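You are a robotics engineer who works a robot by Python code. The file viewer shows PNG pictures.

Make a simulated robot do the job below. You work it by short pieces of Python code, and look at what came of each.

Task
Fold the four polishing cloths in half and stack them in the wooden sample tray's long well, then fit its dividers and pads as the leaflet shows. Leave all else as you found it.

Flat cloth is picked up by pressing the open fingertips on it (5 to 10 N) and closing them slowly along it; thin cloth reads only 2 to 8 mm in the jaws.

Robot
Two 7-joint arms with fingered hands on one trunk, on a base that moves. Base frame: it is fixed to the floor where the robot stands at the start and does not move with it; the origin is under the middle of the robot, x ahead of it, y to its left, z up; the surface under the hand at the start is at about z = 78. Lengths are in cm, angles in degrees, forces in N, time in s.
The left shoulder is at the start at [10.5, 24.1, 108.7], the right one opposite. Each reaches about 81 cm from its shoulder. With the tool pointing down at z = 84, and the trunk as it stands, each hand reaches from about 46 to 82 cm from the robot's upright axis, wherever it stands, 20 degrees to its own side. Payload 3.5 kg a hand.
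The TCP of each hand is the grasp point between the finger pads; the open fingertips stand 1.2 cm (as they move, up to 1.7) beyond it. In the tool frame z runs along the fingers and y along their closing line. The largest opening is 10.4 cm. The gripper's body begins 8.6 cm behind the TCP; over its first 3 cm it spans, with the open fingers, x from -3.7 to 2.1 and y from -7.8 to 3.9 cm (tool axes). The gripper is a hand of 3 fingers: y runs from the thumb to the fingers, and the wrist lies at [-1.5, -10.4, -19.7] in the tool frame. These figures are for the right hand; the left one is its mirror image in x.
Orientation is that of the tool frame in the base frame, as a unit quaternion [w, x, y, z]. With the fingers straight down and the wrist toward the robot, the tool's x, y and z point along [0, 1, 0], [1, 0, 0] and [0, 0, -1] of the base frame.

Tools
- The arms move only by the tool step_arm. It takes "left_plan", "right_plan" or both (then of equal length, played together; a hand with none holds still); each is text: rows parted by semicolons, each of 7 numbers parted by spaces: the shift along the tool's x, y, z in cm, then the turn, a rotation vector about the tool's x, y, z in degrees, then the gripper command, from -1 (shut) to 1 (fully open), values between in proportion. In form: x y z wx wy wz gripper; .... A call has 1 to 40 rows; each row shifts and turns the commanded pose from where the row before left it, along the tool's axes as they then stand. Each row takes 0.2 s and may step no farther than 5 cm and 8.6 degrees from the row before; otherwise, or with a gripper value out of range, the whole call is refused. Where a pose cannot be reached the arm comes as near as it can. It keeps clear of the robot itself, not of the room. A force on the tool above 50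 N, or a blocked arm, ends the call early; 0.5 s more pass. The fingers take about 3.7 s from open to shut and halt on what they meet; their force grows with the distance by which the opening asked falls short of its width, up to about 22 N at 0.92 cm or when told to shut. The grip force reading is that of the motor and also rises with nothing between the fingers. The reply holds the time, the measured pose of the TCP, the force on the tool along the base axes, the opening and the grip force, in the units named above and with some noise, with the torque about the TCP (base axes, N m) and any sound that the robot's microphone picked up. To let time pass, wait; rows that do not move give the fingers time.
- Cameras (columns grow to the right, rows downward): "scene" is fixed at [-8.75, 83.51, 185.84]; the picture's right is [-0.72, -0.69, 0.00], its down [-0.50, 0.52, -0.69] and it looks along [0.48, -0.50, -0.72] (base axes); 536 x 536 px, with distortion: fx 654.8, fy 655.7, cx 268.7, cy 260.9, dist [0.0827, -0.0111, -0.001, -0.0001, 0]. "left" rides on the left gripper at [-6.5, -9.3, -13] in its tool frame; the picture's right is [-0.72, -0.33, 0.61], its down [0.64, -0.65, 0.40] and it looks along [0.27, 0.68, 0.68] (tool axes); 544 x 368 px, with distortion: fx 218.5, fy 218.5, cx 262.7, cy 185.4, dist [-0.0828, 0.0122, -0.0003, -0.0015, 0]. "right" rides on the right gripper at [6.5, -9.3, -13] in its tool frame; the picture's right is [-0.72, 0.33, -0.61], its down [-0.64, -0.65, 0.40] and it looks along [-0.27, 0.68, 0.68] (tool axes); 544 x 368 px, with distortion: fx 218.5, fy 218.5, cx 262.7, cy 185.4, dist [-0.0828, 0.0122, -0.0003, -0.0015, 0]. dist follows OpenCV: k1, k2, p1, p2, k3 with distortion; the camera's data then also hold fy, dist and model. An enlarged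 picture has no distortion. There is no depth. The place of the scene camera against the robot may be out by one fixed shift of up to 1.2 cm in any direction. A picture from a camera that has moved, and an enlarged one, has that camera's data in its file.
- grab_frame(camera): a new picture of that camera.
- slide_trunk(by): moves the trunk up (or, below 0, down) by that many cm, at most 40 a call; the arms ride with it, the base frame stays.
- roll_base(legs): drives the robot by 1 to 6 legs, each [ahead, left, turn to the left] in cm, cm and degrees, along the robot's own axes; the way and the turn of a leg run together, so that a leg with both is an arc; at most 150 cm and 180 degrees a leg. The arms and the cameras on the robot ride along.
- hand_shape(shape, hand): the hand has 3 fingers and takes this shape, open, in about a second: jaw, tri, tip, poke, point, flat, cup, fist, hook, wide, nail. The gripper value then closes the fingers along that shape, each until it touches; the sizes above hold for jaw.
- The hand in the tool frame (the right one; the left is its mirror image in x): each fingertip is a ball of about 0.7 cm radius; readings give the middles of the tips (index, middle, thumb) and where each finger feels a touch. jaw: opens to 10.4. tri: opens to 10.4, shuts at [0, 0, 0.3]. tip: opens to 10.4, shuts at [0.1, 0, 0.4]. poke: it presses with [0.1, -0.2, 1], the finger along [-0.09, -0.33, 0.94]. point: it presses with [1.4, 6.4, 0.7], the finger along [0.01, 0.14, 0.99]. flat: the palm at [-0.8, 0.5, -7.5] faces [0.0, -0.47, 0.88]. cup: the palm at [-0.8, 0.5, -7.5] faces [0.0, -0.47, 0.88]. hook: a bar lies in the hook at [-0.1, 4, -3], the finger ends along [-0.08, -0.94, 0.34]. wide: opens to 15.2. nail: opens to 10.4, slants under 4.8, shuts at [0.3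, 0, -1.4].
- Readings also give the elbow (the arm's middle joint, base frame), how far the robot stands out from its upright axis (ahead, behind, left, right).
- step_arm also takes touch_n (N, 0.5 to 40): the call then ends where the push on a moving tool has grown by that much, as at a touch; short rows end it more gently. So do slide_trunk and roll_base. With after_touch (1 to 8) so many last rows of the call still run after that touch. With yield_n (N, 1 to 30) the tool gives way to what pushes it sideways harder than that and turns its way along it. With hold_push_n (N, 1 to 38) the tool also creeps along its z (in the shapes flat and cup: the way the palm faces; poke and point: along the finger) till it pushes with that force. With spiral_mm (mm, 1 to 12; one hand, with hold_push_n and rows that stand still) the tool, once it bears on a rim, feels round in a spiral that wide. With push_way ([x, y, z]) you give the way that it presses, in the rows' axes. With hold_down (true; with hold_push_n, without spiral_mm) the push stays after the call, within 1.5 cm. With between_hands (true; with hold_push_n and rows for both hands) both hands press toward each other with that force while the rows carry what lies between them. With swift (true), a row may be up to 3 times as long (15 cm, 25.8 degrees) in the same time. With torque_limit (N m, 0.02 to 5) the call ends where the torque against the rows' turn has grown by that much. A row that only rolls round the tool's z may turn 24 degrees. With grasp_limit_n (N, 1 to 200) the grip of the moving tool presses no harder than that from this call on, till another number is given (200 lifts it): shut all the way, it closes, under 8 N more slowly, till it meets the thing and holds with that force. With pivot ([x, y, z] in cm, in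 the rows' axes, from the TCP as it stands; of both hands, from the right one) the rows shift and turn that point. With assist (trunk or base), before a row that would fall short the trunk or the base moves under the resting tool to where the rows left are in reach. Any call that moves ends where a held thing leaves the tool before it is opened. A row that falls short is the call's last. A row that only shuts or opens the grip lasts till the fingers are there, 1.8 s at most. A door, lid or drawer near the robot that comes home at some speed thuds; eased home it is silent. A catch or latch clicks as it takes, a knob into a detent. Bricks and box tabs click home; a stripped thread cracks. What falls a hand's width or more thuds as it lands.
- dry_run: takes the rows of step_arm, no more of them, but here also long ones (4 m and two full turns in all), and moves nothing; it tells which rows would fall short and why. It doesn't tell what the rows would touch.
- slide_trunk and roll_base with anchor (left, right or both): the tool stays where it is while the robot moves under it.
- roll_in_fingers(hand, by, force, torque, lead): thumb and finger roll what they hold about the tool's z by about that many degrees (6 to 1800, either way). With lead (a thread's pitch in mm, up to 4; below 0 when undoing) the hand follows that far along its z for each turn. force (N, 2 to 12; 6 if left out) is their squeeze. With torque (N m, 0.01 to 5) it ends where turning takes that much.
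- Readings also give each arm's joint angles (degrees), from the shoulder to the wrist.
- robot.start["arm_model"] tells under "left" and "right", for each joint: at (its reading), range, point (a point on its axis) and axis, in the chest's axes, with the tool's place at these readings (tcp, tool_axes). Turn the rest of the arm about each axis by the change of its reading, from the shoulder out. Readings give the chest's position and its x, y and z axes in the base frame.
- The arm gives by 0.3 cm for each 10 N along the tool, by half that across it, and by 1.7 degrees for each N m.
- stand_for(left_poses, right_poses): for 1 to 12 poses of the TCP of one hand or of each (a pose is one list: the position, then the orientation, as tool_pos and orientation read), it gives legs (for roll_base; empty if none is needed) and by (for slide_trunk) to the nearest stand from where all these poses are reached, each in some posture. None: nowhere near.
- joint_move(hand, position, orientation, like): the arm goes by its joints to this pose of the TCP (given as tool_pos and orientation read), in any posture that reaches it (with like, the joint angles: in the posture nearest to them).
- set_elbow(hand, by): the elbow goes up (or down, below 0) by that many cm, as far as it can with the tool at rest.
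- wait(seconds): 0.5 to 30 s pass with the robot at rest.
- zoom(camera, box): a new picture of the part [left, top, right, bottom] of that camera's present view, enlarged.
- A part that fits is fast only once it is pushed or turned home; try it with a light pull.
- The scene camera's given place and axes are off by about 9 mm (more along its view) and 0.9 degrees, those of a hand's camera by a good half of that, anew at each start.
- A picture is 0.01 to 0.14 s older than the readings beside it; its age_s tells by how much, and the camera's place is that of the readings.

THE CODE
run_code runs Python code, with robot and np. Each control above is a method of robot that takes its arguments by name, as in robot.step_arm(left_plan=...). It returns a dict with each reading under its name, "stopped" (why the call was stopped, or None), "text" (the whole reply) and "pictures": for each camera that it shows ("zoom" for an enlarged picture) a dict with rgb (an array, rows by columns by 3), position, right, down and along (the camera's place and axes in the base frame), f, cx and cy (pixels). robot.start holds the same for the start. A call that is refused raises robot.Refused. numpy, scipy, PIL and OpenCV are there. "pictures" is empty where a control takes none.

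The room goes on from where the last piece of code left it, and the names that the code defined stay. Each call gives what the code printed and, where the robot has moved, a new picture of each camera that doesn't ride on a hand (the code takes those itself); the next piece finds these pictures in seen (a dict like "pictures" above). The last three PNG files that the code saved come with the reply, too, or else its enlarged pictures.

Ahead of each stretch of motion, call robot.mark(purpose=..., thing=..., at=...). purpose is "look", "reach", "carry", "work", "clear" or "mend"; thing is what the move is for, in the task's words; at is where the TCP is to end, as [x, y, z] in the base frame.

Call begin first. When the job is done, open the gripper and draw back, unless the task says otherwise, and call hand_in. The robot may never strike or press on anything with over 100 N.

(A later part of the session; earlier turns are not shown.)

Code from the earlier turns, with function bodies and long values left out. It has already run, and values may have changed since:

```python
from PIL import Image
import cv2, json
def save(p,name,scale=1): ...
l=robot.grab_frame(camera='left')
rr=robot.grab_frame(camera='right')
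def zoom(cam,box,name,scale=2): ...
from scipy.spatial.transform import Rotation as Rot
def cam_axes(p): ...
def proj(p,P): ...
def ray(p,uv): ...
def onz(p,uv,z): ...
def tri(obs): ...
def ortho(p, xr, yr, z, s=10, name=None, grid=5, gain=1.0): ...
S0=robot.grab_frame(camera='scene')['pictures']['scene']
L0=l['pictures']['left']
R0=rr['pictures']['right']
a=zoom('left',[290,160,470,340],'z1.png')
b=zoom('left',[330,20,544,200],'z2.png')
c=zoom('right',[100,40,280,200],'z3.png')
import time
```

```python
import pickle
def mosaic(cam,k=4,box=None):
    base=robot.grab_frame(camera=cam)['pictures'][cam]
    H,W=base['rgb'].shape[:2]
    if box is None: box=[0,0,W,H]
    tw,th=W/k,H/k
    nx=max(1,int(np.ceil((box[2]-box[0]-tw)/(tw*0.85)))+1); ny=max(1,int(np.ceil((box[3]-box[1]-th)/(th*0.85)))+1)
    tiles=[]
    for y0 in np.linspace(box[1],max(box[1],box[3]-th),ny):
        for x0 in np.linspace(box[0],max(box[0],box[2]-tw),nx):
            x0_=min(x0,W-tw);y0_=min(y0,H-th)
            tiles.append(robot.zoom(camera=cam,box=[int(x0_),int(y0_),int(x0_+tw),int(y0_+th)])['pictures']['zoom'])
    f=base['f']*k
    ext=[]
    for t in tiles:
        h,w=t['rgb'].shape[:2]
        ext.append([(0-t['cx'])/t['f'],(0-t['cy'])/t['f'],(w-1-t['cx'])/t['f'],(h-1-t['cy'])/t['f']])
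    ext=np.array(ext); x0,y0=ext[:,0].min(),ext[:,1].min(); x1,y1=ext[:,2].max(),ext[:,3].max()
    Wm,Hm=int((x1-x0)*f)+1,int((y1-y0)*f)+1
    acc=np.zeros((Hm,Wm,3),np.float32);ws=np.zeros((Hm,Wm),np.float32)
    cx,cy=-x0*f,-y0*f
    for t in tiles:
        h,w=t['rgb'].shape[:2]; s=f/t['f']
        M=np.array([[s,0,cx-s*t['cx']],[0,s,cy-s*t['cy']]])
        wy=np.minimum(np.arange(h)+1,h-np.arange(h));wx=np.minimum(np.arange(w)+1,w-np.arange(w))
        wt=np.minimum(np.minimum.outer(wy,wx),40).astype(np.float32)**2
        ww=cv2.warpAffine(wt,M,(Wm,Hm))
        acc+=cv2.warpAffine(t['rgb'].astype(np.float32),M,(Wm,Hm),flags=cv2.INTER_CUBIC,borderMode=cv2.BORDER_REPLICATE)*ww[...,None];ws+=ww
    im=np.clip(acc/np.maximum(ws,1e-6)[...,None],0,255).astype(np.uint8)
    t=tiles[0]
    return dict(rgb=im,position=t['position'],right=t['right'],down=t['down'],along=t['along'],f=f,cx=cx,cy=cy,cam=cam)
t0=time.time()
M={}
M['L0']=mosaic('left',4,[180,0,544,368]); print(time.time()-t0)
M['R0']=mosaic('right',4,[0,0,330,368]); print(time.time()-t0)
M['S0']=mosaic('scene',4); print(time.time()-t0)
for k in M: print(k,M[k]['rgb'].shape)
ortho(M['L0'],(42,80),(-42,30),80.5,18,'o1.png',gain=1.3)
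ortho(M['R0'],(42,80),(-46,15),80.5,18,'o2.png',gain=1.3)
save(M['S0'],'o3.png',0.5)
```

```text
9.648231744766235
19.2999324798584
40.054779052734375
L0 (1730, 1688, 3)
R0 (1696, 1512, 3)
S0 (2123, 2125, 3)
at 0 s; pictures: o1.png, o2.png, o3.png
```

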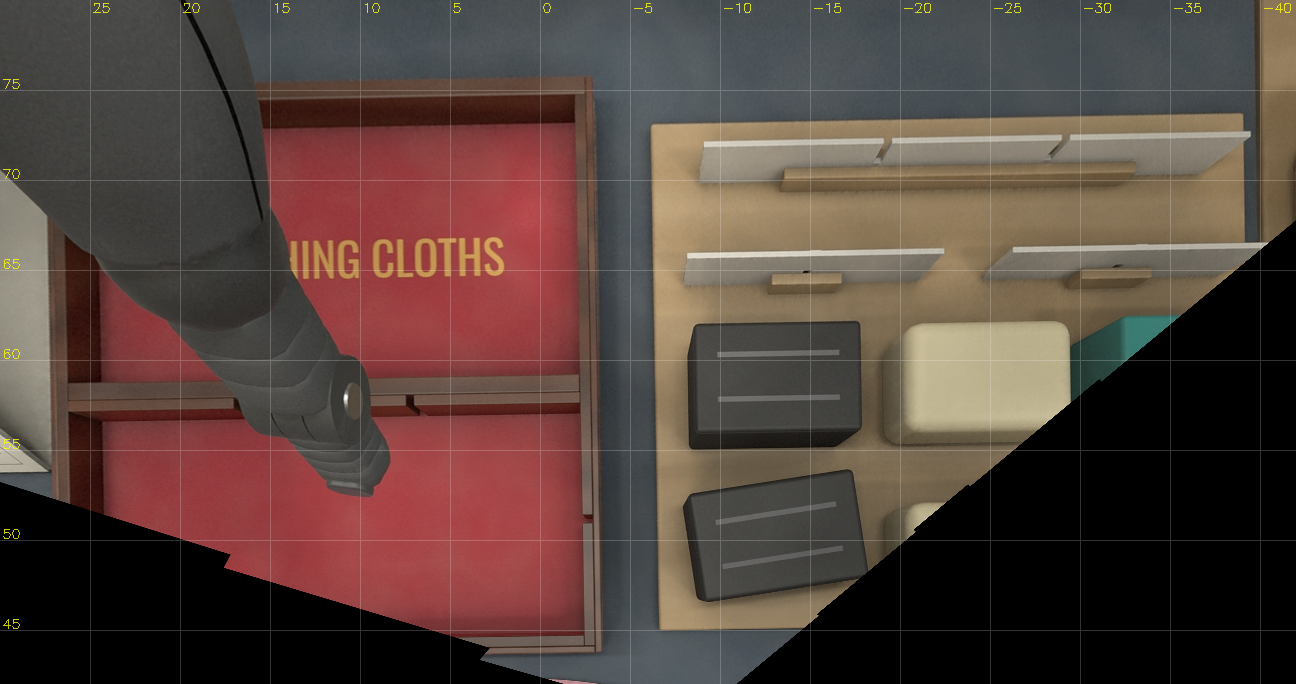

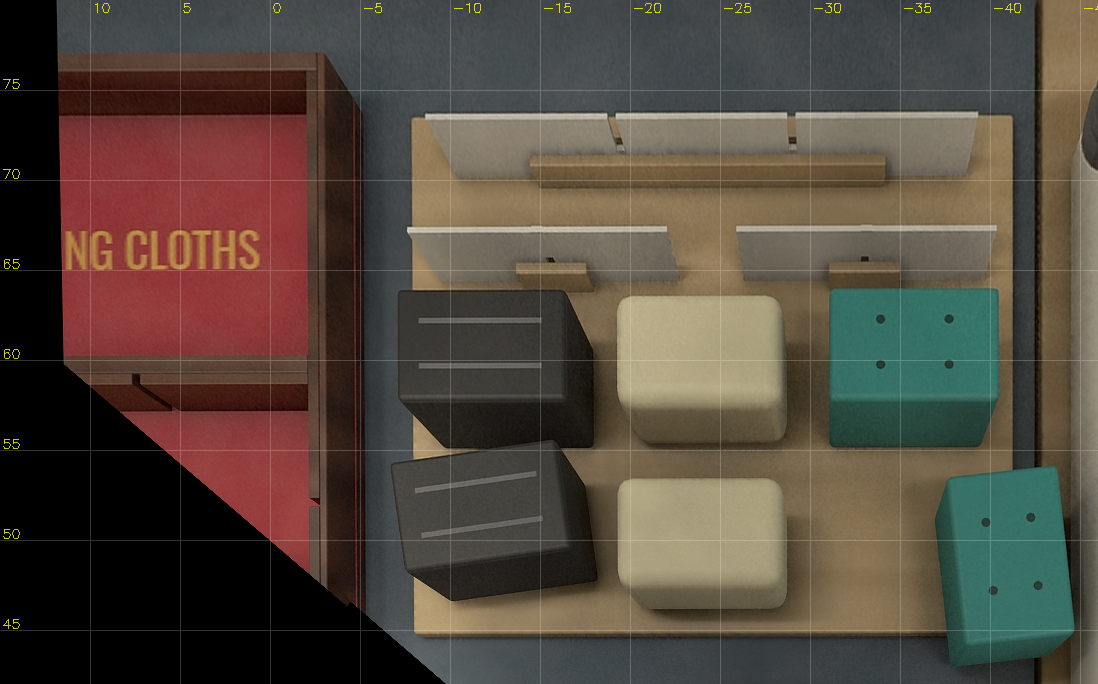

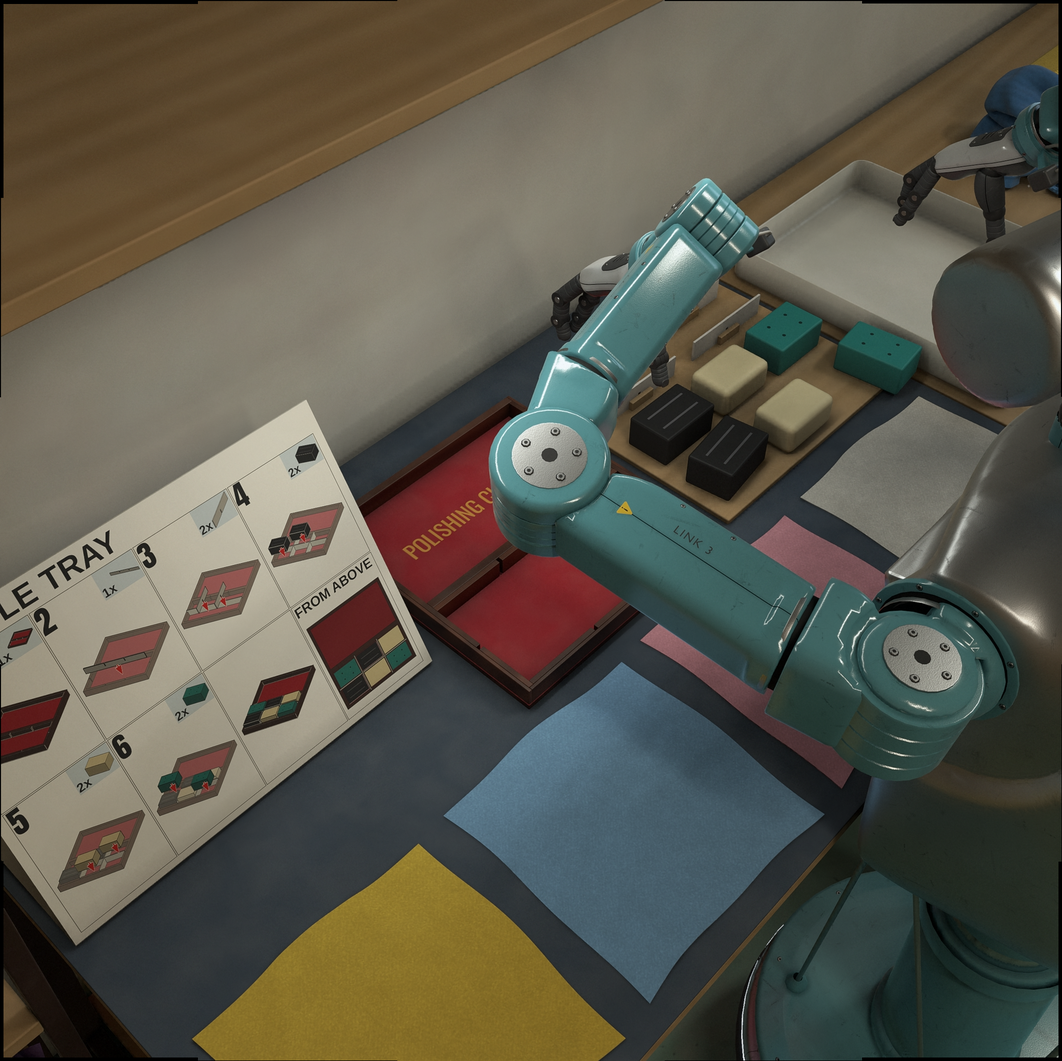

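```python
S=M['S0']
def ony(p,uv,y):
    c,v=ray(p,uv); return c+v*(y-c[1])/v[1]
def onx(p,uv,x):
    c,v=ray(p,uv); return c+v*(x-c[0])/v[0]
print('leaflet BR',onz(S,(866,1324),78),'BL',onz(S,(152,1888),78))
print('leaflet TR',ony(S,(612,802),30.5))
for x in (55,60,65,70): print('shelf lower edge',onx(S,(660,338),x))
for nm,uv in dict(b1=(622,662),b2=(444,816),b3=(650,1002),b4=(823,815),y1=(418,844),y2=(192,1039),y3=(625,1038),p1=(641,638),p2=(783,516),p3=(842,787),g1=(801,497),g2=(919,397)).items():
    print(nm,onz(S,(uv[0]*2,uv[1]*2),78.1).round(1))
q=[0,0.7071,0.7071,0]
def P(*a): return list(a)+q
print(robot.stand_for(left_poses=[P(29,39,79),P(29,39,96)],right_poses=[P(29,21,79),P(29,21,96)]))
print(robot.stand_for(left_poses=[P(72,21,95),P(61,21,80)],right_poses=[P(72,3,95),P(61,3,80)]))
print(robot.stand_for(left_poses=[P(29,21,79),P(29,21,96),P(72,21,95),P(61,21,80)],right_poses=[P(29,3,79),P(29,3,96),P(72,3,95),P(61,3,80)]))
```

```text
leaflet BR [56.00147293 30.53029418 78.        ] BL [56.06087325 73.10804602 78.        ]
leaflet TR [ 71.39004348  30.5        104.33333772]
shelf lower edge [ 55.          36.44742601 138.5531521 ]
shelf lower edge [ 60.          32.75624373 134.84437971]
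shelf lower edge [ 65.          29.06506146 131.13560733]
shelf lower edge [ 70.          25.37387918 127.42683494]
b1 [41.8 17.1 78.1]
b2 [42.  42.3 78.1]
b3 [16.6 42.6 78.1]
b4 [16.4 17.7 78.1]
y1 [41.6 46.  78.1]
y2 [41.9 71.1 78.1]
y3 [16.1 46.4 78.1]
p1 [42.5 13.4 78.1]
p2 [ 42.2 -11.4  78.1]
p3 [16.9 13.9 78.1]
g1 [ 42.6 -15.3  78.1]
g2 [ 42.2 -40.   78.1]
{'stopped': None, 'text': 'legs: [[0.0, 0.0, 15.0]]\nby: 10.0', 'legs': [[0.0, 0.0, 15.0]], 'by': 10.0, 'pictures': {}}
{'stopped': None, 'text': 'legs: [[0.0, 7.5, 0.0]]\nby: 0.0', 'legs': [[0.0, 7.5, 0.0]], 'by': 0.0, 'pictures': {}}
{'stopped': None, 'text': 'legs: None\nby: None', 'legs': None, 'by': None, 'pictures': {}}
at 0 s; pictures: scene
```

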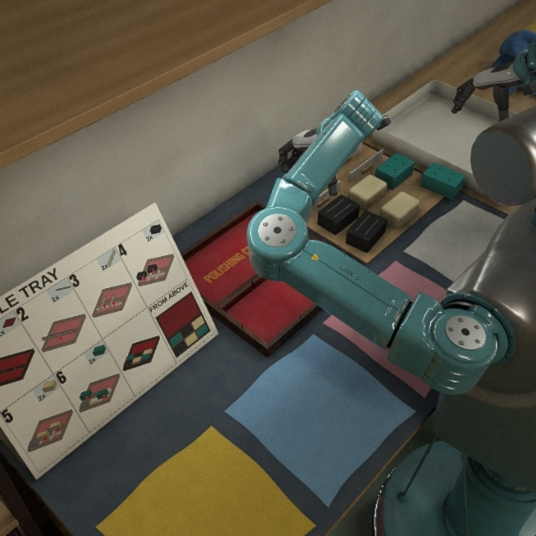

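```python
from scipy.optimize import least_squares
AM=robot.start['arm_model']
ST=dict(robot.start)
def fk_chest(h,qd):
    m=AM[h]; R=np.eye(3); t=np.zeros(3); pts=[]
    for i in range(7):
        p=np.array(m['point'][i]); a=np.array(m['axis'][i]); a=a/np.linalg.norm(a)
        pts.append(R@p+t)
        Ri=Rot.from_rotvec(a*np.radians(qd[i]-m['at'][i])).as_matrix()
        t=R@(p-Ri@p)+t; R=R@Ri
    return R@np.array(m['tcp'])+t, R@np.array(m['tool_axes']).T, np.array(pts)
def fk(h,qd,cp,cR):
    p,R,pts=fk_chest(h,qd)
    return cR@p+cp,cR@R,pts@cR.T+cp
def chest(st): return np.array(st['chest position']),np.array(st['chest axes']).T
def ik(h,p,R,cp,cR,q0,w=0.002):
    rg=np.array(AM[h]['range']); q0=np.clip(np.array(q0,float),rg[:,0]+3.1,rg[:,1]-3.1)
    def f(q):
        pp,RR,_=fk(h,q,cp,cR)
        return np.r_[pp-p,Rot.from_matrix(RR@R.T).as_rotvec()*30,w*(q-q0)]
    s=least_squares(f,q0,bounds=(rg[:,0]+3,rg[:,1]-3),max_nfev=60)
    return s.x,np.linalg.norm(s.fun[:6])
RD=np.array([[0,1,0],[1,0,0],[0,0,-1.]])  # columns tool x,y,z
def Rt(yaw=0,pitch=0,roll=0):
    # pitch>0: fingers lean forward (point away from robot); yaw about base z
    return Rot.from_euler('z',yaw,degrees=True).as_matrix()@Rot.from_euler('y',-pitch,degrees=True).as_matrix()@Rot.from_euler('x',roll,degrees=True).as_matrix()@RD
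def q2R(q): return Rot.from_quat([q[1],q[2],q[3],q[0]]).as_matrix()
def R2q(R):
    x,y,z,w=Rot.from_matrix(R).as_quat(); return [float(w),float(x),float(y),float(z)]
cp,cR=chest(ST)
for h in ('left','right'):
    p,R,pts=fk(h,ST[h+'_joint angles'],cp,cR); print(p.round(2));print(pts.round(1))
print(Rt(0,20)[:,2])
np.set_printoptions(suppress=True,linewidth=160,precision=2)
for h,sg in (('left',1),('right',-1)):
  for d in (30,35,40,45,50,60,70):
    for z in (79,95):
        q_,e=ik(h,np.array([d,sg*9,z]),Rt(),cp,cR,ST[h+'_joint angles'])
        print(h,d,z,q_.round(0),round(e,2),fk(h,q_,cp,cR)[2][3].round(0))
```

```text
[ 56.76   1.12 100.93]
[[ 10.5  17.4 108.7]
 [ 10.5  24.  108.7]
 [ 19.2  26.3 109.8]
 [ 40.1  28.9 113.2]
 [ 44.   20.8 115.8]
 [ 46.3   2.6 120.6]
 [ 49.6   2.6 116.3]]
[ 41.83 -37.36 103.02]
[[ 10.5 -17.4 108.7]
 [ 10.5 -24.  108.7]
 [ 10.5 -33.1 108.1]
 [ 12.8 -54.3 108.5]
 [ 19.8 -50.8 113.7]
 [ 31.4 -38.9 122.7]
 [ 34.7 -38.9 118.3]]
[ 0.34202014  0.         -0.93969262]
left 30 79 [ 104.    3. -121.  141.   47. -102.  144.] 5.05 [ 41.  23. 107.]
left 30 95 [ 126.   14.  -83.  141.   90. -105.  126.] 6.01 [ 38.  28. 120.]
left 35 79 [  95.   22. -111.  141.   37. -103.  122.] 2.61 [ 39.  33. 103.]
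left 35 95 [ 122.   24.  -86.  141.   81. -102.  115.] 3.55 [ 38.  34. 118.]
left 40 79 [  85.   32.  -98.  140.   30. -102.  104.] 0.0 [36. 38. 99.]
left 40 95 [ 109.   30.  -79.  141.   69. -107.  105.] 0.57 [ 38.  37. 112.]
left 45 79 [ 86.  34. -95. 131.  33. -94.  97.] 0.0 [ 36.  38. 100.]
left 45 95 [ 104.   32.  -77.  133.   62. -105.   94.] 0.0 [ 37.  38. 110.]
left 50 79 [ 87.  33. -93. 121.  35. -87.  91.] 0.0 [ 36.  38. 101.]
left 50 95 [104.  33. -78. 123.  60. -99.  85.] 0.0 [ 37.  38. 109.]
left 60 79 [ 89.  28. -90.  98.  40. -74.  77.] 0.0 [ 38.  36. 102.]
left 60 95 [104.  28. -79. 100.  57. -88.  69.] 0.0 [ 38.  36. 109.]
left 70 79 [ 91.  16. -88.  66.  48. -62.  59.] 0.0 [ 40.  30. 102.]
left 70 95 [105.  17. -79.  68.  58. -77.  52.] 0.0 [ 40.  30. 110.]
right 30 79 [ -63.  144.   55.  141. -133.   69.  -65.] 11.0 [ 36. -40. 113.]
right 30 95 [-46. 144.  90. 141. -87.  88. -76.] 8.74 [ 33. -39. 122.]
right 35 79 [ -63.  144.   55.  141. -137.   71.  -64.] 7.33 [ 36. -40. 113.]
right 35 95 [-53. 144.  90. 141. -98.  91. -75.] 5.19 [ 34. -39. 119.]
right 40 79 [ -63.  144.   55.  141. -141.   73.  -63.] 4.53 [ 36. -40. 113.]
right 40 95 [ -59.  144.   90.  141. -108.   93.  -76.] 1.69 [ 35. -39. 117.]
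right 45 79 [ -63.  144.   56.  135. -140.   70.  -67.] 3.93 [ 36. -40. 113.]
right 45 95 [ -62.  144.   90.  134. -113.   92.  -82.] 0.79 [ 36. -39. 115.]
right 50 79 [ -63.  144.   57.  126. -138.   64.  -73.] 4.13 [ 36. -40. 113.]
right 50 95 [ -63.  144.   88.  125. -115.   87.  -90.] 0.96 [ 36. -39. 115.]
right 60 79 [ -63.  144.   58.  110. -132.   52.  -86.] 6.43 [ 36. -40. 113.]
right 60 95 [ -63.  144.   84.  107. -115.   74. -105.] 3.28 [ 36. -39. 114.]
right 70 79 [  70.    7.  -45.   66. -161.   75. -142.] 0.0 [ 37. -26.  94.]
right 70 95 [ -63.  144.   80.   93. -114.   61. -115.] 7.78 [ 36. -39. 114.]
at 0 s; pictures: none, as the robot has not moved
```

```python
from scipy.interpolate import PchipInterpolator, CubicSpline
from scipy.spatial.transform import Slerp
CMD={h:(np.array(ST[h+'_tool_pos']),q2R(ST[h+'_orientation'])) for h in ('left','right')}
GR={'left':1.0,'right':1.0}
LOG=[]
def gv(w): return float(np.clip(-1+2*w/10.4,-1,1))
def meas(h): return np.array(ST[h+'_tool_pos']),q2R(ST[h+'_orientation'])
def upd(r,show=True):
    for k,v in r.items():
        if k not in('pictures',): ST[k]=v
    LOG.append({k:v for k,v in r.items() if k!='pictures'})
    if show: brief(r)
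    return r
def brief(r):
    print('t',r.get('t'),'stopped:',r.get('stopped'),'base',r.get('robot x, y, heading'))
    for h in('left','right'):
        if h+'_tool_pos' in r:
            R=q2R(r[h+'_orientation']); e=Rot.from_matrix(R@RD.T).as_euler('ZYX',degrees=True)
            print(' ',h,r[h+'_tool_pos'],'ypr',(e*[1,-1,1]).round(1),'F',r[h+'_ft_force'],'w',r[h+'_grip_width'],'gf',r[h+'_finger_force'])
    known=('t','stopped','text','pictures','robot x, y, heading','stands out','chest position','chest axes','trunk travel left (down, up)')
    suf=('tool_pos','orientation','ft_force','ft_torque','grip_width','finger_force','shape','fingertips','joint angles','elbow')
    for k,v in r.items():
        if k in known or any(k in('left_'+s,'right_'+s) for s in suf): continue
        print('  ',k,':',v)
def rows_from(start,poses):
    p,R=start; out=[]
    for pp,RR,g in poses:
        d=R.T@(np.array(pp)-p); w=Rot.from_matrix(R.T@RR).as_rotvec(degrees=True)
        out.append('%.3f %.3f %.3f %.3f %.3f %.3f %.3f'%(*d,*w,g)); p,R=np.array(pp),RR
    return '; '.join(out)
def path(start,g0,wps,n=None,v=3.0,wv=6.0,ease=True):
    # wps: list of (pos,R,g); smooth curve through them
    Ps=np.array([start[0]]+[w[0] for w in wps],float); Rs=[start[1]]+[w[1] for w in wps]; Gs=np.array([g0]+[w[2] for w in wps],float)
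    rv=np.array([Rot.from_matrix(R@Rs[0].T).as_rotvec(degrees=True) for R in Rs])
    seg=np.maximum(np.maximum(np.linalg.norm(np.diff(Ps,axis=0),axis=1)/v,np.linalg.norm(np.diff(rv,axis=0),axis=1)/wv),0.05)
    s=np.r_[0,np.cumsum(seg)]
    if n is None: n=max(2,int(np.ceil(s[-1]*(1.25 if ease else 1.0)))+(1 if ease else 0))
    u=np.arange(1,n+1)/n
    if ease:
        uu=np.linspace(0,1,201); vel=np.minimum(1,np.minimum(uu,1-uu)/0.2+0.1); c=np.r_[0,np.cumsum((vel[1:]+vel[:-1])/2)]; u=np.interp(u,uu,c/c[-1])
    t=u*s[-1]
    fp=PchipInterpolator(s,Ps); fr=PchipInterpolator(s,rv)
    return [(fp(x),Rot.from_rotvec(fr(x),degrees=True).as_matrix()@Rs[0],float(np.interp(x,s,Gs))) for x in t]
def plan2(wl=None,wr=None,n=None,**kw):
    W={'left':wl,'right':wr}; W={h:w for h,w in W.items() if w is not None}
    if n is None: n=max(len(path(CMD[h],GR[h],w,**kw)) for h,w in W.items())
    return {h:path(CMD[h],GR[h],w,n=n,**kw) for h,w in W.items()}
def dry(pl):
    r=robot.dry_run(**{h+'_plan':rows_from(CMD[h],ps) for h,ps in pl.items()}); print(r['text']); return r
def run(pl,show=True,**kw):
    r=robot.step_arm(**{h+'_plan':rows_from(CMD[h],ps) for h,ps in pl.items()},**kw); upd(r,show)
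    for h,ps in pl.items():
        GR[h]=ps[-1][2]
        m=meas(h)
        if r['stopped'] or 'hold_push_n' in kw or np.linalg.norm(m[0]-ps[-1][0])>0.6: CMD[h]=m
        else: CMD[h]=(np.array(ps[-1][0]),ps[-1][1])
    return r
def resync():
    for h in CMD: CMD[h]=meas(h)
def roll_to(x,y,hd=0,via=(),**kw):
    bx,by,bh=ST['robot x, y, heading']; legs=[]
    for (X,Y,Hd) in list(via)+[(x,y,hd)]:
        c,s=np.cos(np.radians(bh)),np.sin(np.radians(bh)); dx,dy=X-bx,Y-by
        legs.append([c*dx+s*dy,-s*dx+c*dy,Hd-bh]); bx,by,bh=X,Y,Hd
    r=robot.roll_base(legs=[[round(float(a),2) for a in l] for l in legs],**kw); upd(r); resync(); return r
for d in (44,47.5):
  for sep in (9.3,):
    pl=plan2([((d,sep,86),Rt(),0),((d,sep,79),Rt(),0),((d,sep,95),Rt(),0)],[((d,-sep,86),Rt(),0),((d,-sep,79),Rt(),0),((d,-sep,95),Rt(),0)])
    print(d,len(pl['left'])); dry(pl)
pl=plan2([((47,9.3,86),Rt(),0),((76,9.3,93),Rt(0,25),0),((66,9.3,80),Rt(0,25),0)],[((47,-9.3,86),Rt(),0),((76,-9.3,93),Rt(0,25),0),((66,-9.3,80),Rt(0,25),0)],n=36)
r=dry(pl); print(r.keys())
```

```text
44 25
right hand would fall short: row 15, 16, 17 (row 15: joint 1, 2 at its end (1 is at the shoulder); short by 2.5 cm and 0.0 degrees; another posture of the arm reaches the last pose; with assist the robot looks for a place from which the rows are in reach)
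left fingertips at the last pose, as now bent (base frame): [[49.8, 8.7, 94.7], [49.9, 10.4, 94.6], [38.1, 9.3, 94.8]]
right fingertips at the last pose, as now bent (base frame): [[49.8, -8.7, 94.7], [49.9, -10.4, 94.6], [38.1, -9.3, 94.8]]
47.5 25
right hand would fall short: row 15, 16, 17 (row 15: joint 1, 2 at its end (1 is at the shoulder); short by 2.1 cm and 0.0 degrees; another posture of the arm reaches the last pose; with assist the robot looks for a place from which the rows are in reach)
left fingertips at the last pose, as now bent (base frame): [[53.3, 8.7, 94.7], [53.4, 10.4, 94.6], [41.6, 9.3, 94.8]]
right fingertips at the last pose, as now bent (base frame): [[53.3, -8.7, 94.7], [53.4, -10.4, 94.6], [41.6, -9.3, 94.8]]
right hand would fall short: row 6, 7, 8, 24, 25, 26 (row 6: joint 4 at its end (1 is at the shoulder); short by 1.2 cm and 0.0 degrees; another posture of the arm reaches the last pose; with assist the robot looks for a place from which the rows are in reach)
left fingertips at the last pose, as now bent (base frame): [[71.4, 8.7, 82.1], [71.5, 10.4, 82.1], [60.7, 9.3, 77.3]]
right fingertips at the last pose, as now bent (base frame): [[71.4, -8.7, 82.2], [71.5, -10.4, 82.2], [60.8, -9.3, 77.3]]
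dict_keys(['stopped', 'text', 'right hand would fall short', 'left fingertips at the last pose, as now bent (base frame)', 'right fingertips at the last pose, as now bent (base frame)', 'pictures'])
at 0 s; pictures: scene
```

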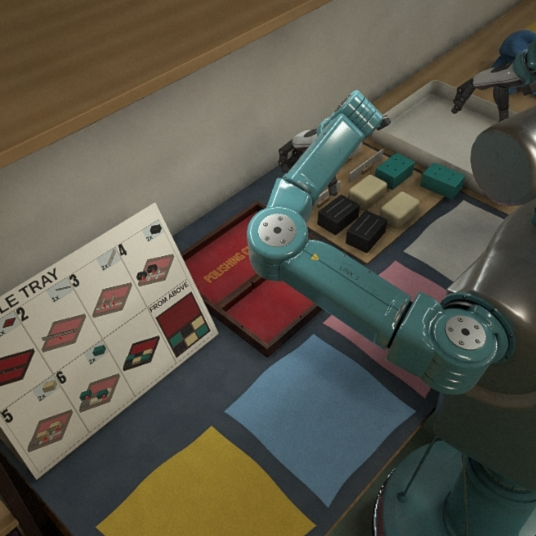

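```python
for nm,q0 in (('unflipped',[95,33,-85,125,45,-90,90]),('flipped',[95,33,-85,125,-135,90,-90])):
    print(nm)
    q_=q0
    for p,R in [((47,-9.3,86),Rt()),((47,-9.3,79),Rt()),((47,-9.3,97),Rt()),((76,-9.3,93),Rt(0,25)),((66,-9.3,80),Rt(0,25)),((72,-24,82),Rt()),((55,-5,82),Rt(90)),((55,-5,82),Rt(-90)),((60,-15,82),Rt(90))]:
        q_,e=ik('right',np.array(p),R,cp,cR,q0)
        print(p,q_.round(0),round(e,2),fk('right',q_,cp,cR)[2][3].round(0))
qa=np.array(ST['right_joint angles'])
for q0 in ([100,33,-80,125,55,-95,90],[100,33,-80,125,-125,95,-90]):
    qb,e=ik('right',np.array([47,-9.3,90]),Rt(),cp,cR,q0)
    print(qb)
    for u in np.linspace(0,1,9):
        p,R,pts=fk('right',qa+(qb-qa)*u,cp,cR); print('  ',p.round(0),R[:,2].round(2),pts[3].round(0))
```

```text
unflipped
(47, -9.3, 86) [ 94.  35. -87. 131.  46. -96.  93.] 0.0 [ 37. -39. 105.]
(47, -9.3, 79) [ 87.  34. -94. 127.  34. -91.  94.] 0.0 [ 36. -39. 101.]
(47, -9.3, 97) [ 107.   33.  -76.  129.   65. -103.   89.] 0.0 [ 37. -38. 111.]
(76, -9.3, 93) [101.  20. -89.  75.  30. -59.  73.] 0.0 [ 40. -32. 107.]
(66, -9.3, 80) [ 87.  28. -97.  97.   9. -68.  93.] 0.0 [ 37. -36. 100.]
(72, -24, 82) [ 92.  33. -82.  67.  57. -57.  40.] 0.0 [ 37. -38. 104.]
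(55, -5, 82) [ 77.  25. -61.  83.  88. -74. -42.] 0.0 [ 36. -34.  97.]
(55, -5, 82) [ 102.   -5. -103.   62.   80. -112.  156.] 0.0 [ 40. -19. 107.]
(60, -15, 82) [ 80.  30. -58.  67.  95. -80. -61.] 0.01 [ 36. -37.  99.]
flipped
(47, -9.3, 86) [  94.   34.  -87.  131. -134.   96.  -87.] 0.0 [ 37. -39. 105.]
(47, -9.3, 79) [  87.   34.  -94.  127. -146.   91.  -85.] 0.0 [ 36. -39. 101.]
(47, -9.3, 97) [ 107.   33.  -76.  129. -115.  103.  -91.] 0.0 [ 37. -38. 111.]
(76, -9.3, 93) [ 101.   20.  -89.   75. -150.   59. -107.] 0.0 [ 40. -32. 107.]
(66, -9.3, 80) [ 112.   17. -132.   97. -161.   61.  -57.] 0.01 [ 40. -31. 111.]
(72, -24, 82) [  92.   33.  -82.   67. -123.   57. -140.] 0.0 [ 37. -38. 104.]
(55, -5, 82) [ 125.   17. -144.   91. -161.  -22. -108.] 6.18 [ 39. -31. 117.]
(55, -5, 82) [ 102.   -5. -103.   62. -100.  112.  -24.] 0.0 [ 40. -19. 107.]
(60, -15, 82) [ 116.   26. -144.   72. -161.  -40. -117.] 9.91 [ 38. -36. 112.]
[ 99.17  34.23 -83.09 131.18  52.84 -98.63  91.9 ]
   [ 42. -37. 103.] [ 0.  0. -1.] [ 13. -54. 109.]
   [ 43. -24. 106.] [-0.04  0.76 -0.65] [ 14. -54. 105.]
   [ 43. -17. 116.] [-0.09  0.98  0.18] [ 16. -53. 102.]
   [ 46. -18. 125.] [0.15 0.57 0.81] [ 19. -52. 100.]
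   [ 52. -19. 126.] [0.65 0.1  0.75] [ 23. -50.  99.]
   [ 58. -16. 119.] [0.99 0.03 0.14] [ 27. -47.  99.]
   [ 59.  -9. 108.] [ 0.83  0.18 -0.52] [ 31. -45. 101.]
   [54. -6. 98.] [ 0.38  0.19 -0.91] [ 34. -42. 103.]
   [47. -9. 90.] [-0. -0. -1.] [ 37. -39. 107.]
[  99.15   34.21  -83.1   131.18 -127.17   98.64  -88.08]
   [ 42. -37. 103.] [ 0.  0. -1.] [ 13. -54. 109.]
   [ 43. -36. 100.] [-0.03  0.13 -0.99] [ 14. -54. 105.]
   [ 44. -34.  97.] [-0.07  0.23 -0.97] [ 16. -53. 102.]
   [ 45. -30.  95.] [-0.1   0.3  -0.95] [ 19. -52. 100.]
   [ 46. -25.  93.] [-0.13  0.32 -0.94] [ 23. -50.  99.]
   [ 47. -19.  92.] [-0.15  0.3  -0.94] [ 27. -47.  99.]
   [ 47. -15.  91.] [-0.14  0.23 -0.96] [ 31. -45. 101.]
   [ 47. -11.  91.] [-0.09  0.13 -0.99] [ 34. -42. 103.]
   [47. -9. 90.] [-0. -0. -1.] [ 37. -39. 107.]
at 0 s; pictures: none, as the robot has not moved
```

```python
def snap(name,cam,k=4,box=None):
    m=mosaic(cam,k,box); m['t']=ST['t']
    if cam!='scene': m['tool']=meas(cam)
    M[name]=m; return m
M['L0']['tool']=meas('left');M['R0']['tool']=meas('right')
robot.mark(purpose='reach',thing='pink polishing cloth',at=[29.2,10.2,79.2])
r=roll_to(-18,0.7)
print(r['text'])
snap('L1','left');snap('R1','right')
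save(M['L1'],'l.png',0.5);save(M['R1'],'r.png',0.5)
```

```text
t 1.8 stopped: None base [-17.86, 0.31, -0.0]
  left [38.64, 1.64, 101.0] ypr [0.2 0.1 0.1] F [0.0, 0.2, 0.5] w 10.36 gf 0.0
  right [23.8, -36.89, 103.07] ypr [ 0.2  0.2 -0. ] F [-0.2, 0.2, -0.1] w 10.36 gf 0.0
t: 1.8
left_tool_pos: [38.64, 1.64, 101.0]
left_orientation: [0.0, 0.706, 0.708, 0.001]
left_ft_force: [0.0, 0.2, 0.5]
left_ft_torque: [-0.01, 0.03, -0.02]
left_grip_width: 10.36
left_finger_force: 0.0
left_shape: jaw
left_fingertips: [[-0.59, 5.84, 0.24], [1.13, 5.89, 0.39], [-0.02, -5.84, 0.28]]
left_joint angles: [111.1, 14.4, -76.3, 95.1, 61.6, -97.4, 75.3]
left_elbow: [21.9, 29.3, 113.19]
right_tool_pos: [23.8, -36.89, 103.07]
right_orientation: [0.001, 0.706, 0.708, 0.001]
right_ft_force: [-0.2, 0.2, -0.1]
right_ft_torque: [-0.02, -0.01, -0.03]
right_grip_width: 10.36
right_finger_force: 0.0
right_shape: jaw
right_fingertips: [[0.67, 5.78, 0.26], [-1.12, 5.85, 0.41], [0.07, -5.91, 0.2]]
right_joint angles: [13.4, 86.5, 35.8, 131.3, -93.1, 90.6, -140.8]
right_elbow: [-5.2, -53.8, 108.5]
trunk travel left (down, up): [-18.6, 56.8]
robot x, y, heading: [-17.86, 0.31, -0.0]
stands out: [64.0, 24.0, 35.0, 61.0]
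chest position: [-9.57, 0.44, 109.17]
chest axes: [[0.9716, 0.0016, -0.2367], [-0.0017, 1.0, -0.0001], [0.2366, 0.0005, 0.9716]]
at 2 s; pictures: scene, l.png, r.png
```

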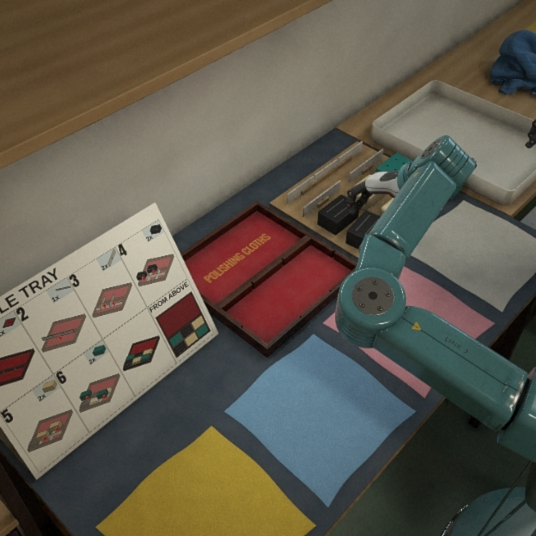

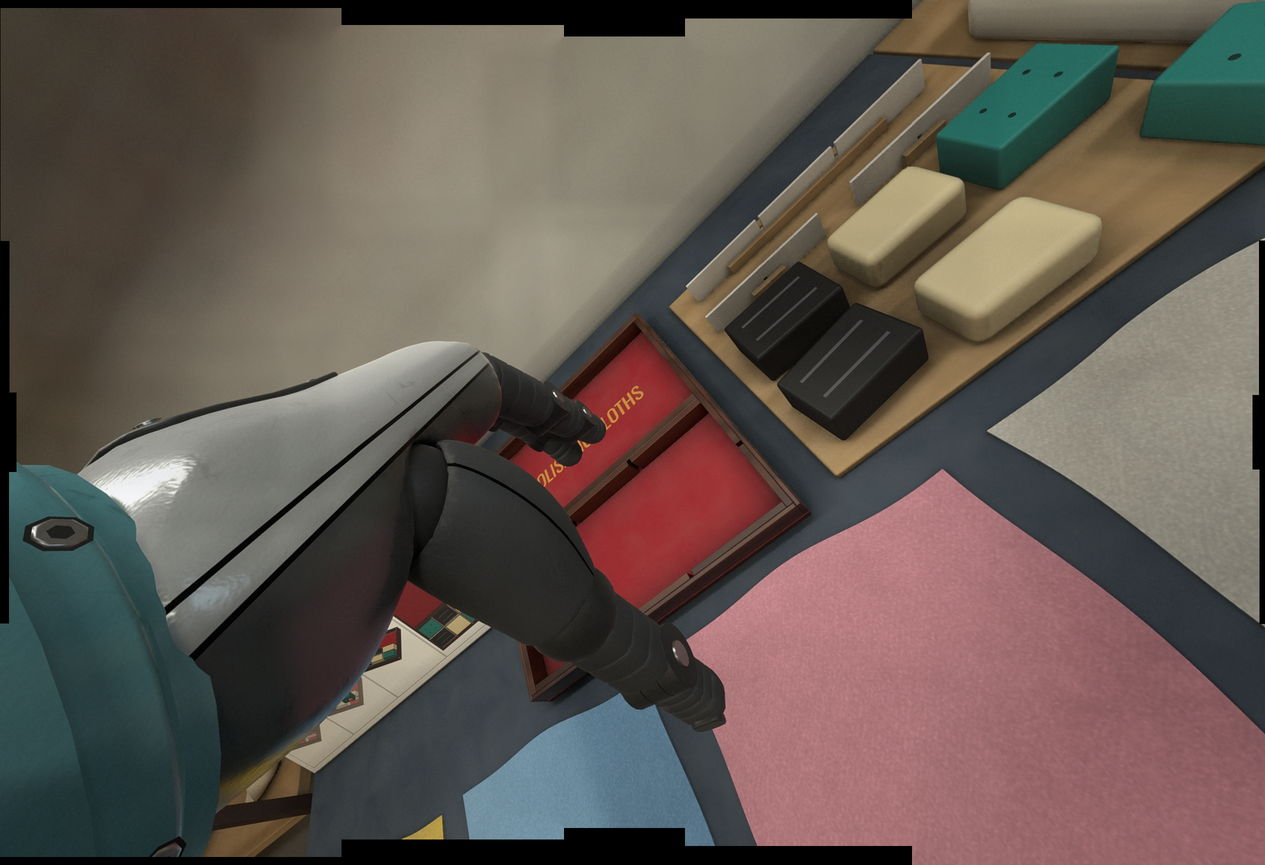

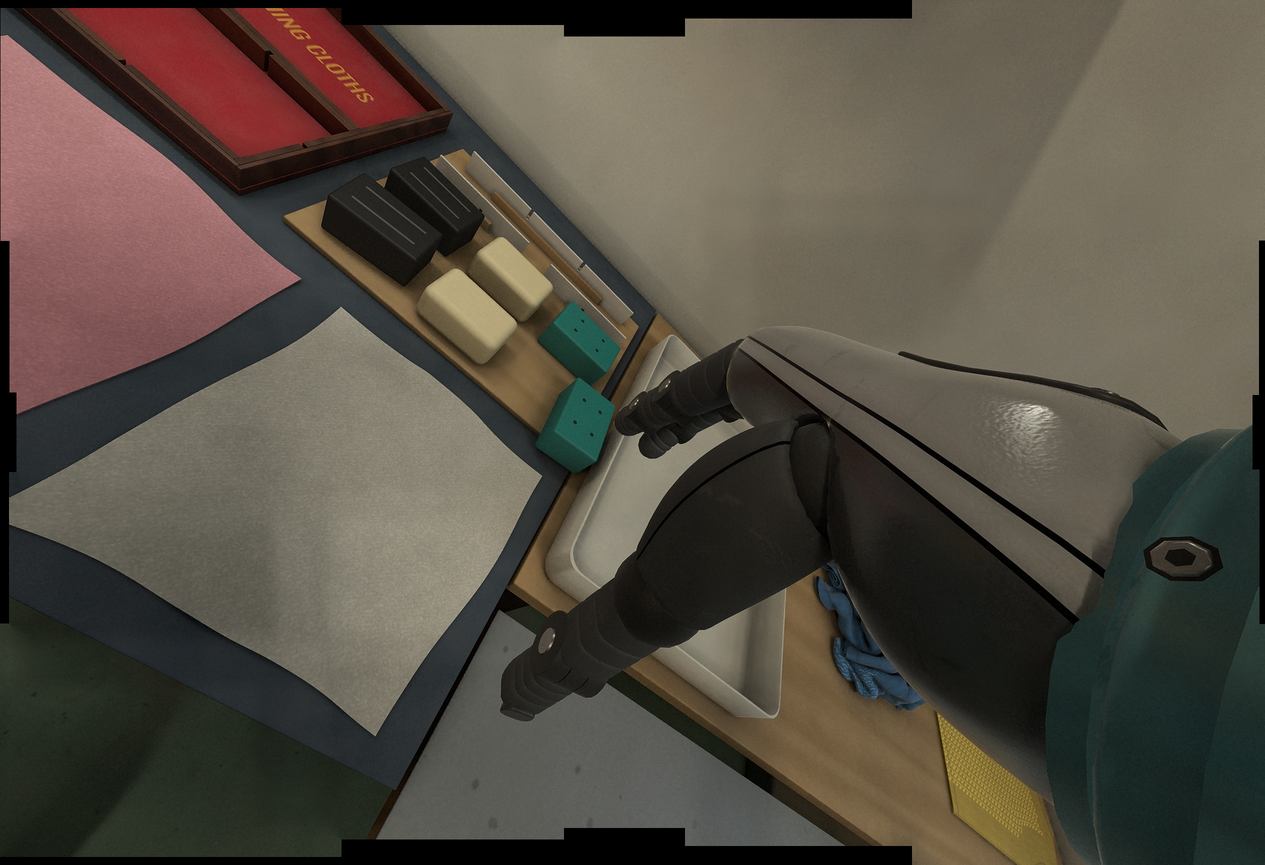

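```python
snap('S1','scene')
CAL={'left':np.zeros(6),'right':np.zeros(6),'scene':np.zeros(6)}
def cal(p,c=None,extra=None):
    c=CAL[p['cam']] if c is None else c
    R,pos=cam_axes(p)   # rows = cam axes
    U,_,Vt=np.linalg.svd(R); R=U@Vt
    R2=Rot.from_rotvec(c[3:],degrees=True).as_matrix().T@R
    q=dict(p); q['position']=pos+R.T@c[:3]; q['right'],q['down'],q['along']=R2
    if extra is not None: q['position']=q['position']+extra
    return q
def patch(p,X,hx,hy,s=20):
    return ortho(p,(X[0]-hx,X[0]+hx+1e-6),(X[1]-hy,X[1]+hy+1e-6),X[2],s,None,grid=0)
def match(pref,p,X,hx,hy,sr=1.8,s=20):
    T=patch(pref,X,hx,hy,s).astype(np.float32); I=patch(p,X,hx+sr,hy+sr,s).astype(np.float32)
    T=cv2.GaussianBlur(T,(0,0),1.2);I=cv2.GaussianBlur(I,(0,0),1.2)
    c=cv2.matchTemplate(I,T,cv2.TM_CCOEFF_NORMED); _,mx,_,(j,i)=cv2.minMaxLoc(c)
    if i in(0,c.shape[0]-1) or j in (0,c.shape[1]-1): return None,0
    di=(c[i-1,j]-c[i+1,j])/(2*(c[i-1,j]-2*c[i,j]+c[i+1,j])-1e-9); dj=(c[i,j-1]-c[i,j+1])/(2*(c[i,j-1]-2*c[i,j]+c[i,j+1])-1e-9)
    Y=np.array([X[0]-((i+di)/s-sr),X[1]-((j+dj)/s-sr),X[2]])
    return proj(p,Y),mx
FE={ # name: approx point, half sizes, ref view
 'g1':([60.3,-35.5,82.7],2.2,3.2,'R0'),
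 'g2':([48.6,-41.0,82.7],3.0,2.2,'R0'),
 'k1':([58.6,-12.8,82.7],2.0,3.8,'L0'),
 'k2':([50.0,-12.8,82.7],2.0,3.8,'L0'),
 'txtR':([66.7,4.5,78.6],1.6,3,'L0'),
 'txtM':([66.7,10,78.6],1.6,3,'L0'),
 'txtL':([68,20,78.6],1.6,3,'S1'),
 'bNL':([45.0,-6.6,78.4],1.0,1.0,'L0'),
 'bFL':([74.8,-6.2,78.4],1.0,1.0,'L0'),
 'pinkFR':([41.5,-11.9,78.1],1.5,1.5,'L1'),
 'greyFL':([42,-15.8,78.1],1.5,1.5,'R0'),
 'greyFR':([41.7,-40.7,78.1],1.2,1.2,'R0'),
 'greyNR':([16.3,-40.5,78.1],1.5,1.5,'R1'),
 'pinkFL':([42.5,13.4,78.1],1.5,1.5,'S1'),
 'blueFL':([42,42.3,78.1],1.5,1.5,'S1'),
 'yelFR':([41.6,46,78.1],1.5,1.5,'S1'),
}
OBS={}
def visible(p,X,m=10):
    u,v=proj(p,np.array(X)); H,W=p['rgb'].shape[:2]; return m<u<W-m and m<v<H-m
def addobs(views,feats=None,thr=0.85,sr=1.8):
    for fn in (feats or FE):
        X,hx,hy,ref=FE[fn]; X=np.array(X,float); pr=cal(M[ref]); OBS[(fn,ref)]=proj(pr,X); s=[]
        for v in views:
            if v==ref: continue
            p=cal(M[v])
            if not visible(p,X): continue
            uv,sc=match(pr,p,X,hx,hy,sr)
            s.append('%s %.2f'%(v,sc))
            if uv is not None and sc>thr: OBS[(fn,v)]=uv
            else: OBS.pop((fn,v),None)
        print(fn,s)
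addobs(list(M))
def sheet(feats,views,name,h=3,s=20):
    rows=[]
    for fn in feats:
        X=np.array(FE[fn][0],float); row=[]
        for v in views:
            p=cal(M[v]); im=patch(p,X,h,h,s).copy()
            if (fn,v) in OBS:
                Y=onz(p,OBS[(fn,v)],X[2]); cv2.drawMarker(im,(int((X[1]+h-Y[1])*s),int((X[0]+h-Y[0])*s)),(255,0,255),0,10)
            cv2.putText(im,fn+' '+v,(2,10),0,0.4,(255,255,0)); row.append(im)
        rows.append(np.vstack(row))
    Image.fromarray(np.hstack(rows)).save(name)
k=list(FE); sheet(k[:8],list(M),'o1.png',h=3.5); sheet(k[8:],list(M),'o2.png',h=3.5)
```

```text
g1 ['S0 0.75', 'L1 0.82', 'R1 0.82', 'S1 0.75']
g2 ['S0 0.86', 'R1 0.95', 'S1 0.00']
k1 ['R0 0.91', 'S0 0.93', 'L1 0.97', 'R1 0.90', 'S1 0.83']
k2 ['R0 0.91', 'S0 0.93', 'L1 0.95', 'R1 0.87', 'S1 0.00']
txtR ['R0 0.95', 'S0 0.22', 'L1 0.95', 'R1 0.93', 'S1 0.95']
txtM ['R0 0.97', 'S0 0.00', 'L1 0.32', 'R1 0.95', 'S1 0.00']
txtL ['L0 0.00', 'S0 1.00', 'L1 0.00']
bNL ['R0 0.93', 'S0 0.95', 'L1 0.98', 'R1 0.97', 'S1 0.00']
bFL ['R0 0.94', 'S0 0.00', 'L1 0.99', 'R1 0.99', 'S1 0.97']
pinkFR ['R0 0.98', 'S0 0.99', 'R1 0.99', 'S1 0.86']
greyFL ['S0 0.99', 'L1 1.00', 'R1 1.00', 'S1 0.89']
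greyFR ['S0 1.00', 'R1 1.00', 'S1 1.00']
greyNR []
pinkFL ['S0 1.00', 'L1 0.00']
blueFL ['S0 1.00', 'L1 0.99']
yelFR ['S0 1.00', 'L1 0.00']
at 2 s; pictures: o1.png, o2.png
```

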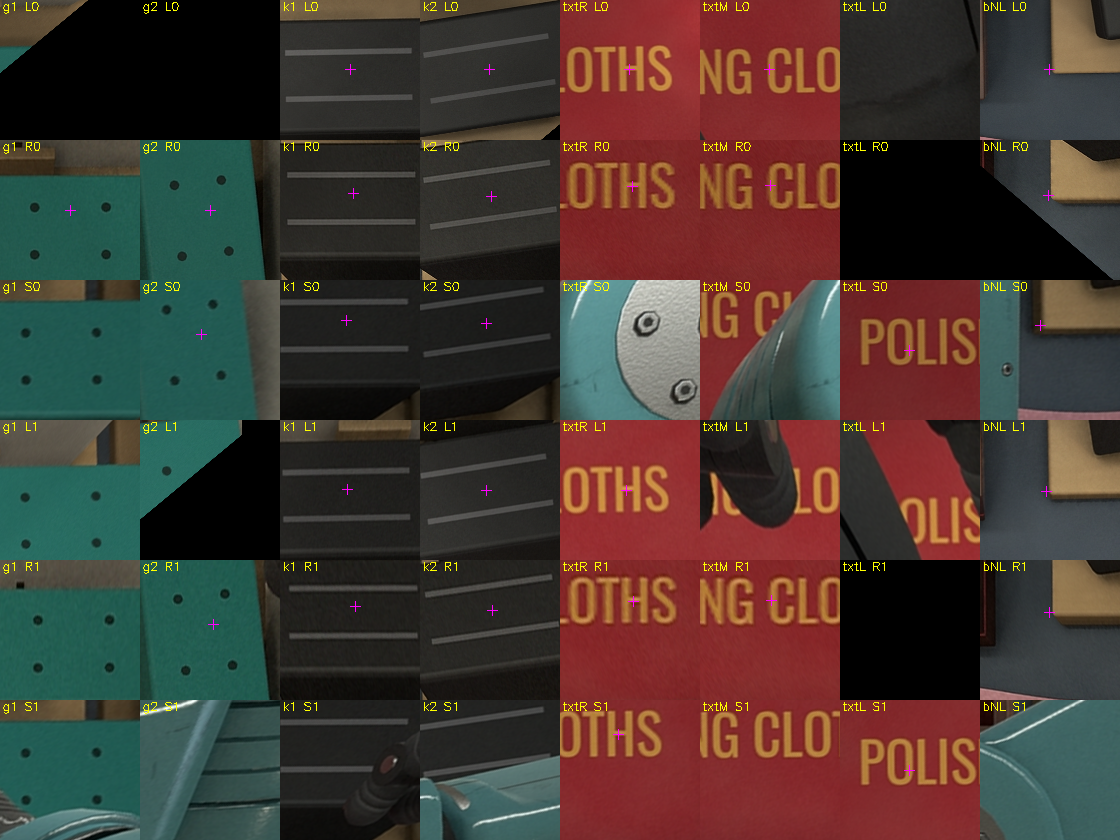

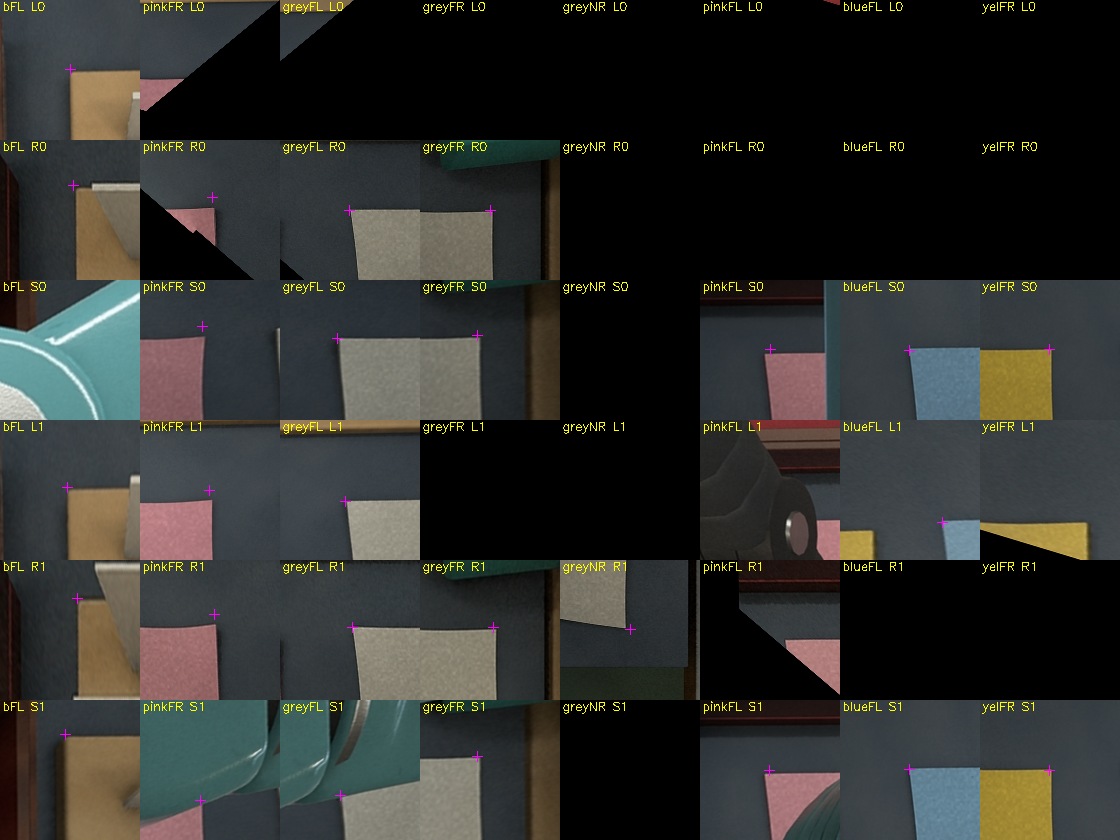

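```python
FE['g1']=([59.4,-35.4,82.7],2.1,3.2,'R0'); FE['g2']=([48.3,-40.8,82.7],3.0,2.1,'R0')
addobs(list(M),['g1','g2'],sr=2.2)
for key in [('pinkFR','S1'),('greyFL','S1'),('k1','S1'),('pinkFR','R0')]: OBS.pop(key,None)
OBS[('yelFR','L1')]=match(cal(M['S1']),cal(M['L1']),np.array(FE['yelFR'][0]),0.6,1.0,2.6)[0]
PTS={};VOFF={}
def ba(verbose=True,vs=0.05):
    fs=[f for f in FE if len({(M[v]['cam'] if M[v]['cam']=='scene' else v) for (ff,v) in OBS if ff==f})>=2]
    keys=[k for k in OBS if k[0] in fs and OBS[k] is not None]
    views=[v for v in M if M[v]['cam']!='scene' and any(k[1]==v for k in keys)]
    cams=['left','right','scene']
    def unpack(x):
        C={c:x[6*i:6*i+6] for i,c in enumerate(cams)}; o=18
        V={v:x[o+6*i:o+6*i+6] for i,v in enumerate(views)}; o+=6*len(views)
        X={f:x[o+3*i:o+3*i+3] for i,f in enumerate(fs)}; return C,V,X
    def cams_of(C,V):
        return {v:(cal(M[v],C[M[v]['cam']]+np.r_[0,0,0,V[v][3:]],V[v][:3]) if v in V else cal(M[v],C[M[v]['cam']])) for v in {k[1] for k in keys}}
    def res(x):
        C,V,X=unpack(x); cs=cams_of(C,V); r=[]
        for f,v in keys: r+=list((proj(cs[v],X[f])-OBS[(f,v)])/0.8)
        for c in cams: r+=list(C[c]/(np.array([.35,.35,.45,.35,.35,.35]) if c!='scene' else np.array([.8,.8,1.2,.6,.6,.6])))
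        for v in views: r+=list(V[v]/np.array([vs,vs,vs,.06,.06,.06]))
        return np.array(r)
    x0=np.r_[np.concatenate([CAL[c] for c in cams]),np.zeros(6*len(views)),np.concatenate([PTS.get(f,FE[f][0]) for f in fs])]
    s=least_squares(res,x0,loss='soft_l1',f_scale=2.0)
    C,V,X=unpack(s.x); CAL.update({c:C[c].copy() for c in cams}); PTS.update({f:X[f].copy() for f in fs}); VOFF.update({v:V[v].copy() for v in views})
    sd=np.sqrt(np.diag(np.linalg.inv(s.jac.T@s.jac))); Cs,Vs,Xs=unpack(sd)
    if verbose:
        for c in cams: print(c,C[c],'+-',Cs[c])
        for f in fs: print(f,X[f],'+-',Xs[f],len([k for k in keys if k[0]==f]))
        e=s.fun[:2*len(keys)].reshape(-1,2)*0.8
        print('rms px',np.sqrt((e**2).mean()),[(k,ee.round(1).tolist()) for k,ee in zip(keys,e) if np.abs(ee).max()>2.0])
        print({v:V[v].round(2).tolist() for v in views})
def C_(v):
    p=M[v]
    if v in VOFF: return cal(p,CAL[p['cam']]+np.r_[0,0,0,VOFF[v][3:]],VOFF[v][:3])
    return cal(p)
ba()
ortho(C_('S1'),(10,82),(-48,76),78.1,10,'o1.png',gain=1.4)
```

```text
g1 ['S0 0.94', 'L1 0.92', 'R1 0.91', 'S1 0.46']
g2 ['S0 0.96', 'R1 0.96', 'S1 0.00']
left [-0.24 -0.29 -0.08  0.08  0.14  0.54] +- [0.27 0.27 0.3  0.17 0.21 0.2 ]
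right [-0.18  0.15 -0.06  0.07 -0.39 -0.26] +- [0.28 0.27 0.31 0.18 0.21 0.2 ]
scene [ 0.23  0.64  1.22  0.1   0.41 -0.12] +- [0.48 0.56 0.59 0.22 0.19 0.2 ]
g1 [ 58.8  -35.08  82.79] +- [0.33 0.32 0.34] 4
g2 [ 47.84 -40.49  82.84] +- [0.32 0.32 0.34] 3
k1 [ 58.76 -12.85  82.75] +- [0.32 0.31 0.32] 5
k2 [ 50.09 -12.76  82.77] +- [0.31 0.31 0.31] 5
txtR [67.1   4.56 78.56] +- [0.34 0.33 0.35] 5
txtM [67.17 10.14 78.53] +- [0.35 0.34 0.37] 3
bNL [45.1  -6.46 78.46] +- [0.31 0.31 0.32] 5
bFL [74.99 -6.3  78.54] +- [0.35 0.33 0.35] 5
pinkFR [ 41.6  -11.92  78.09] +- [0.31 0.31 0.32] 3
greyFL [ 41.52 -15.65  78.02] +- [0.31 0.31 0.32] 4
greyFR [ 41.36 -40.51  78.  ] +- [0.32 0.32 0.35] 4
blueFL [41.04 41.5  77.96] +- [0.34 0.37 0.39] 3
yelFR [40.65 45.17 77.95] +- [0.34 0.38 0.4 ] 3
rms px 0.3100662046080982 []
{'L0': [0.02, 0.0, 0.0, 0.01, -0.01, 0.0], 'R0': [-0.01, 0.01, 0.02, -0.02, 0.01, 0.01], 'L1': [-0.01, -0.0, 0.0, -0.01, 0.01, 0.01], 'R1': [0.0, -0.01, -0.02, 0.02, -0.02, -0.01]}
at 2 s; pictures: o1.png
```

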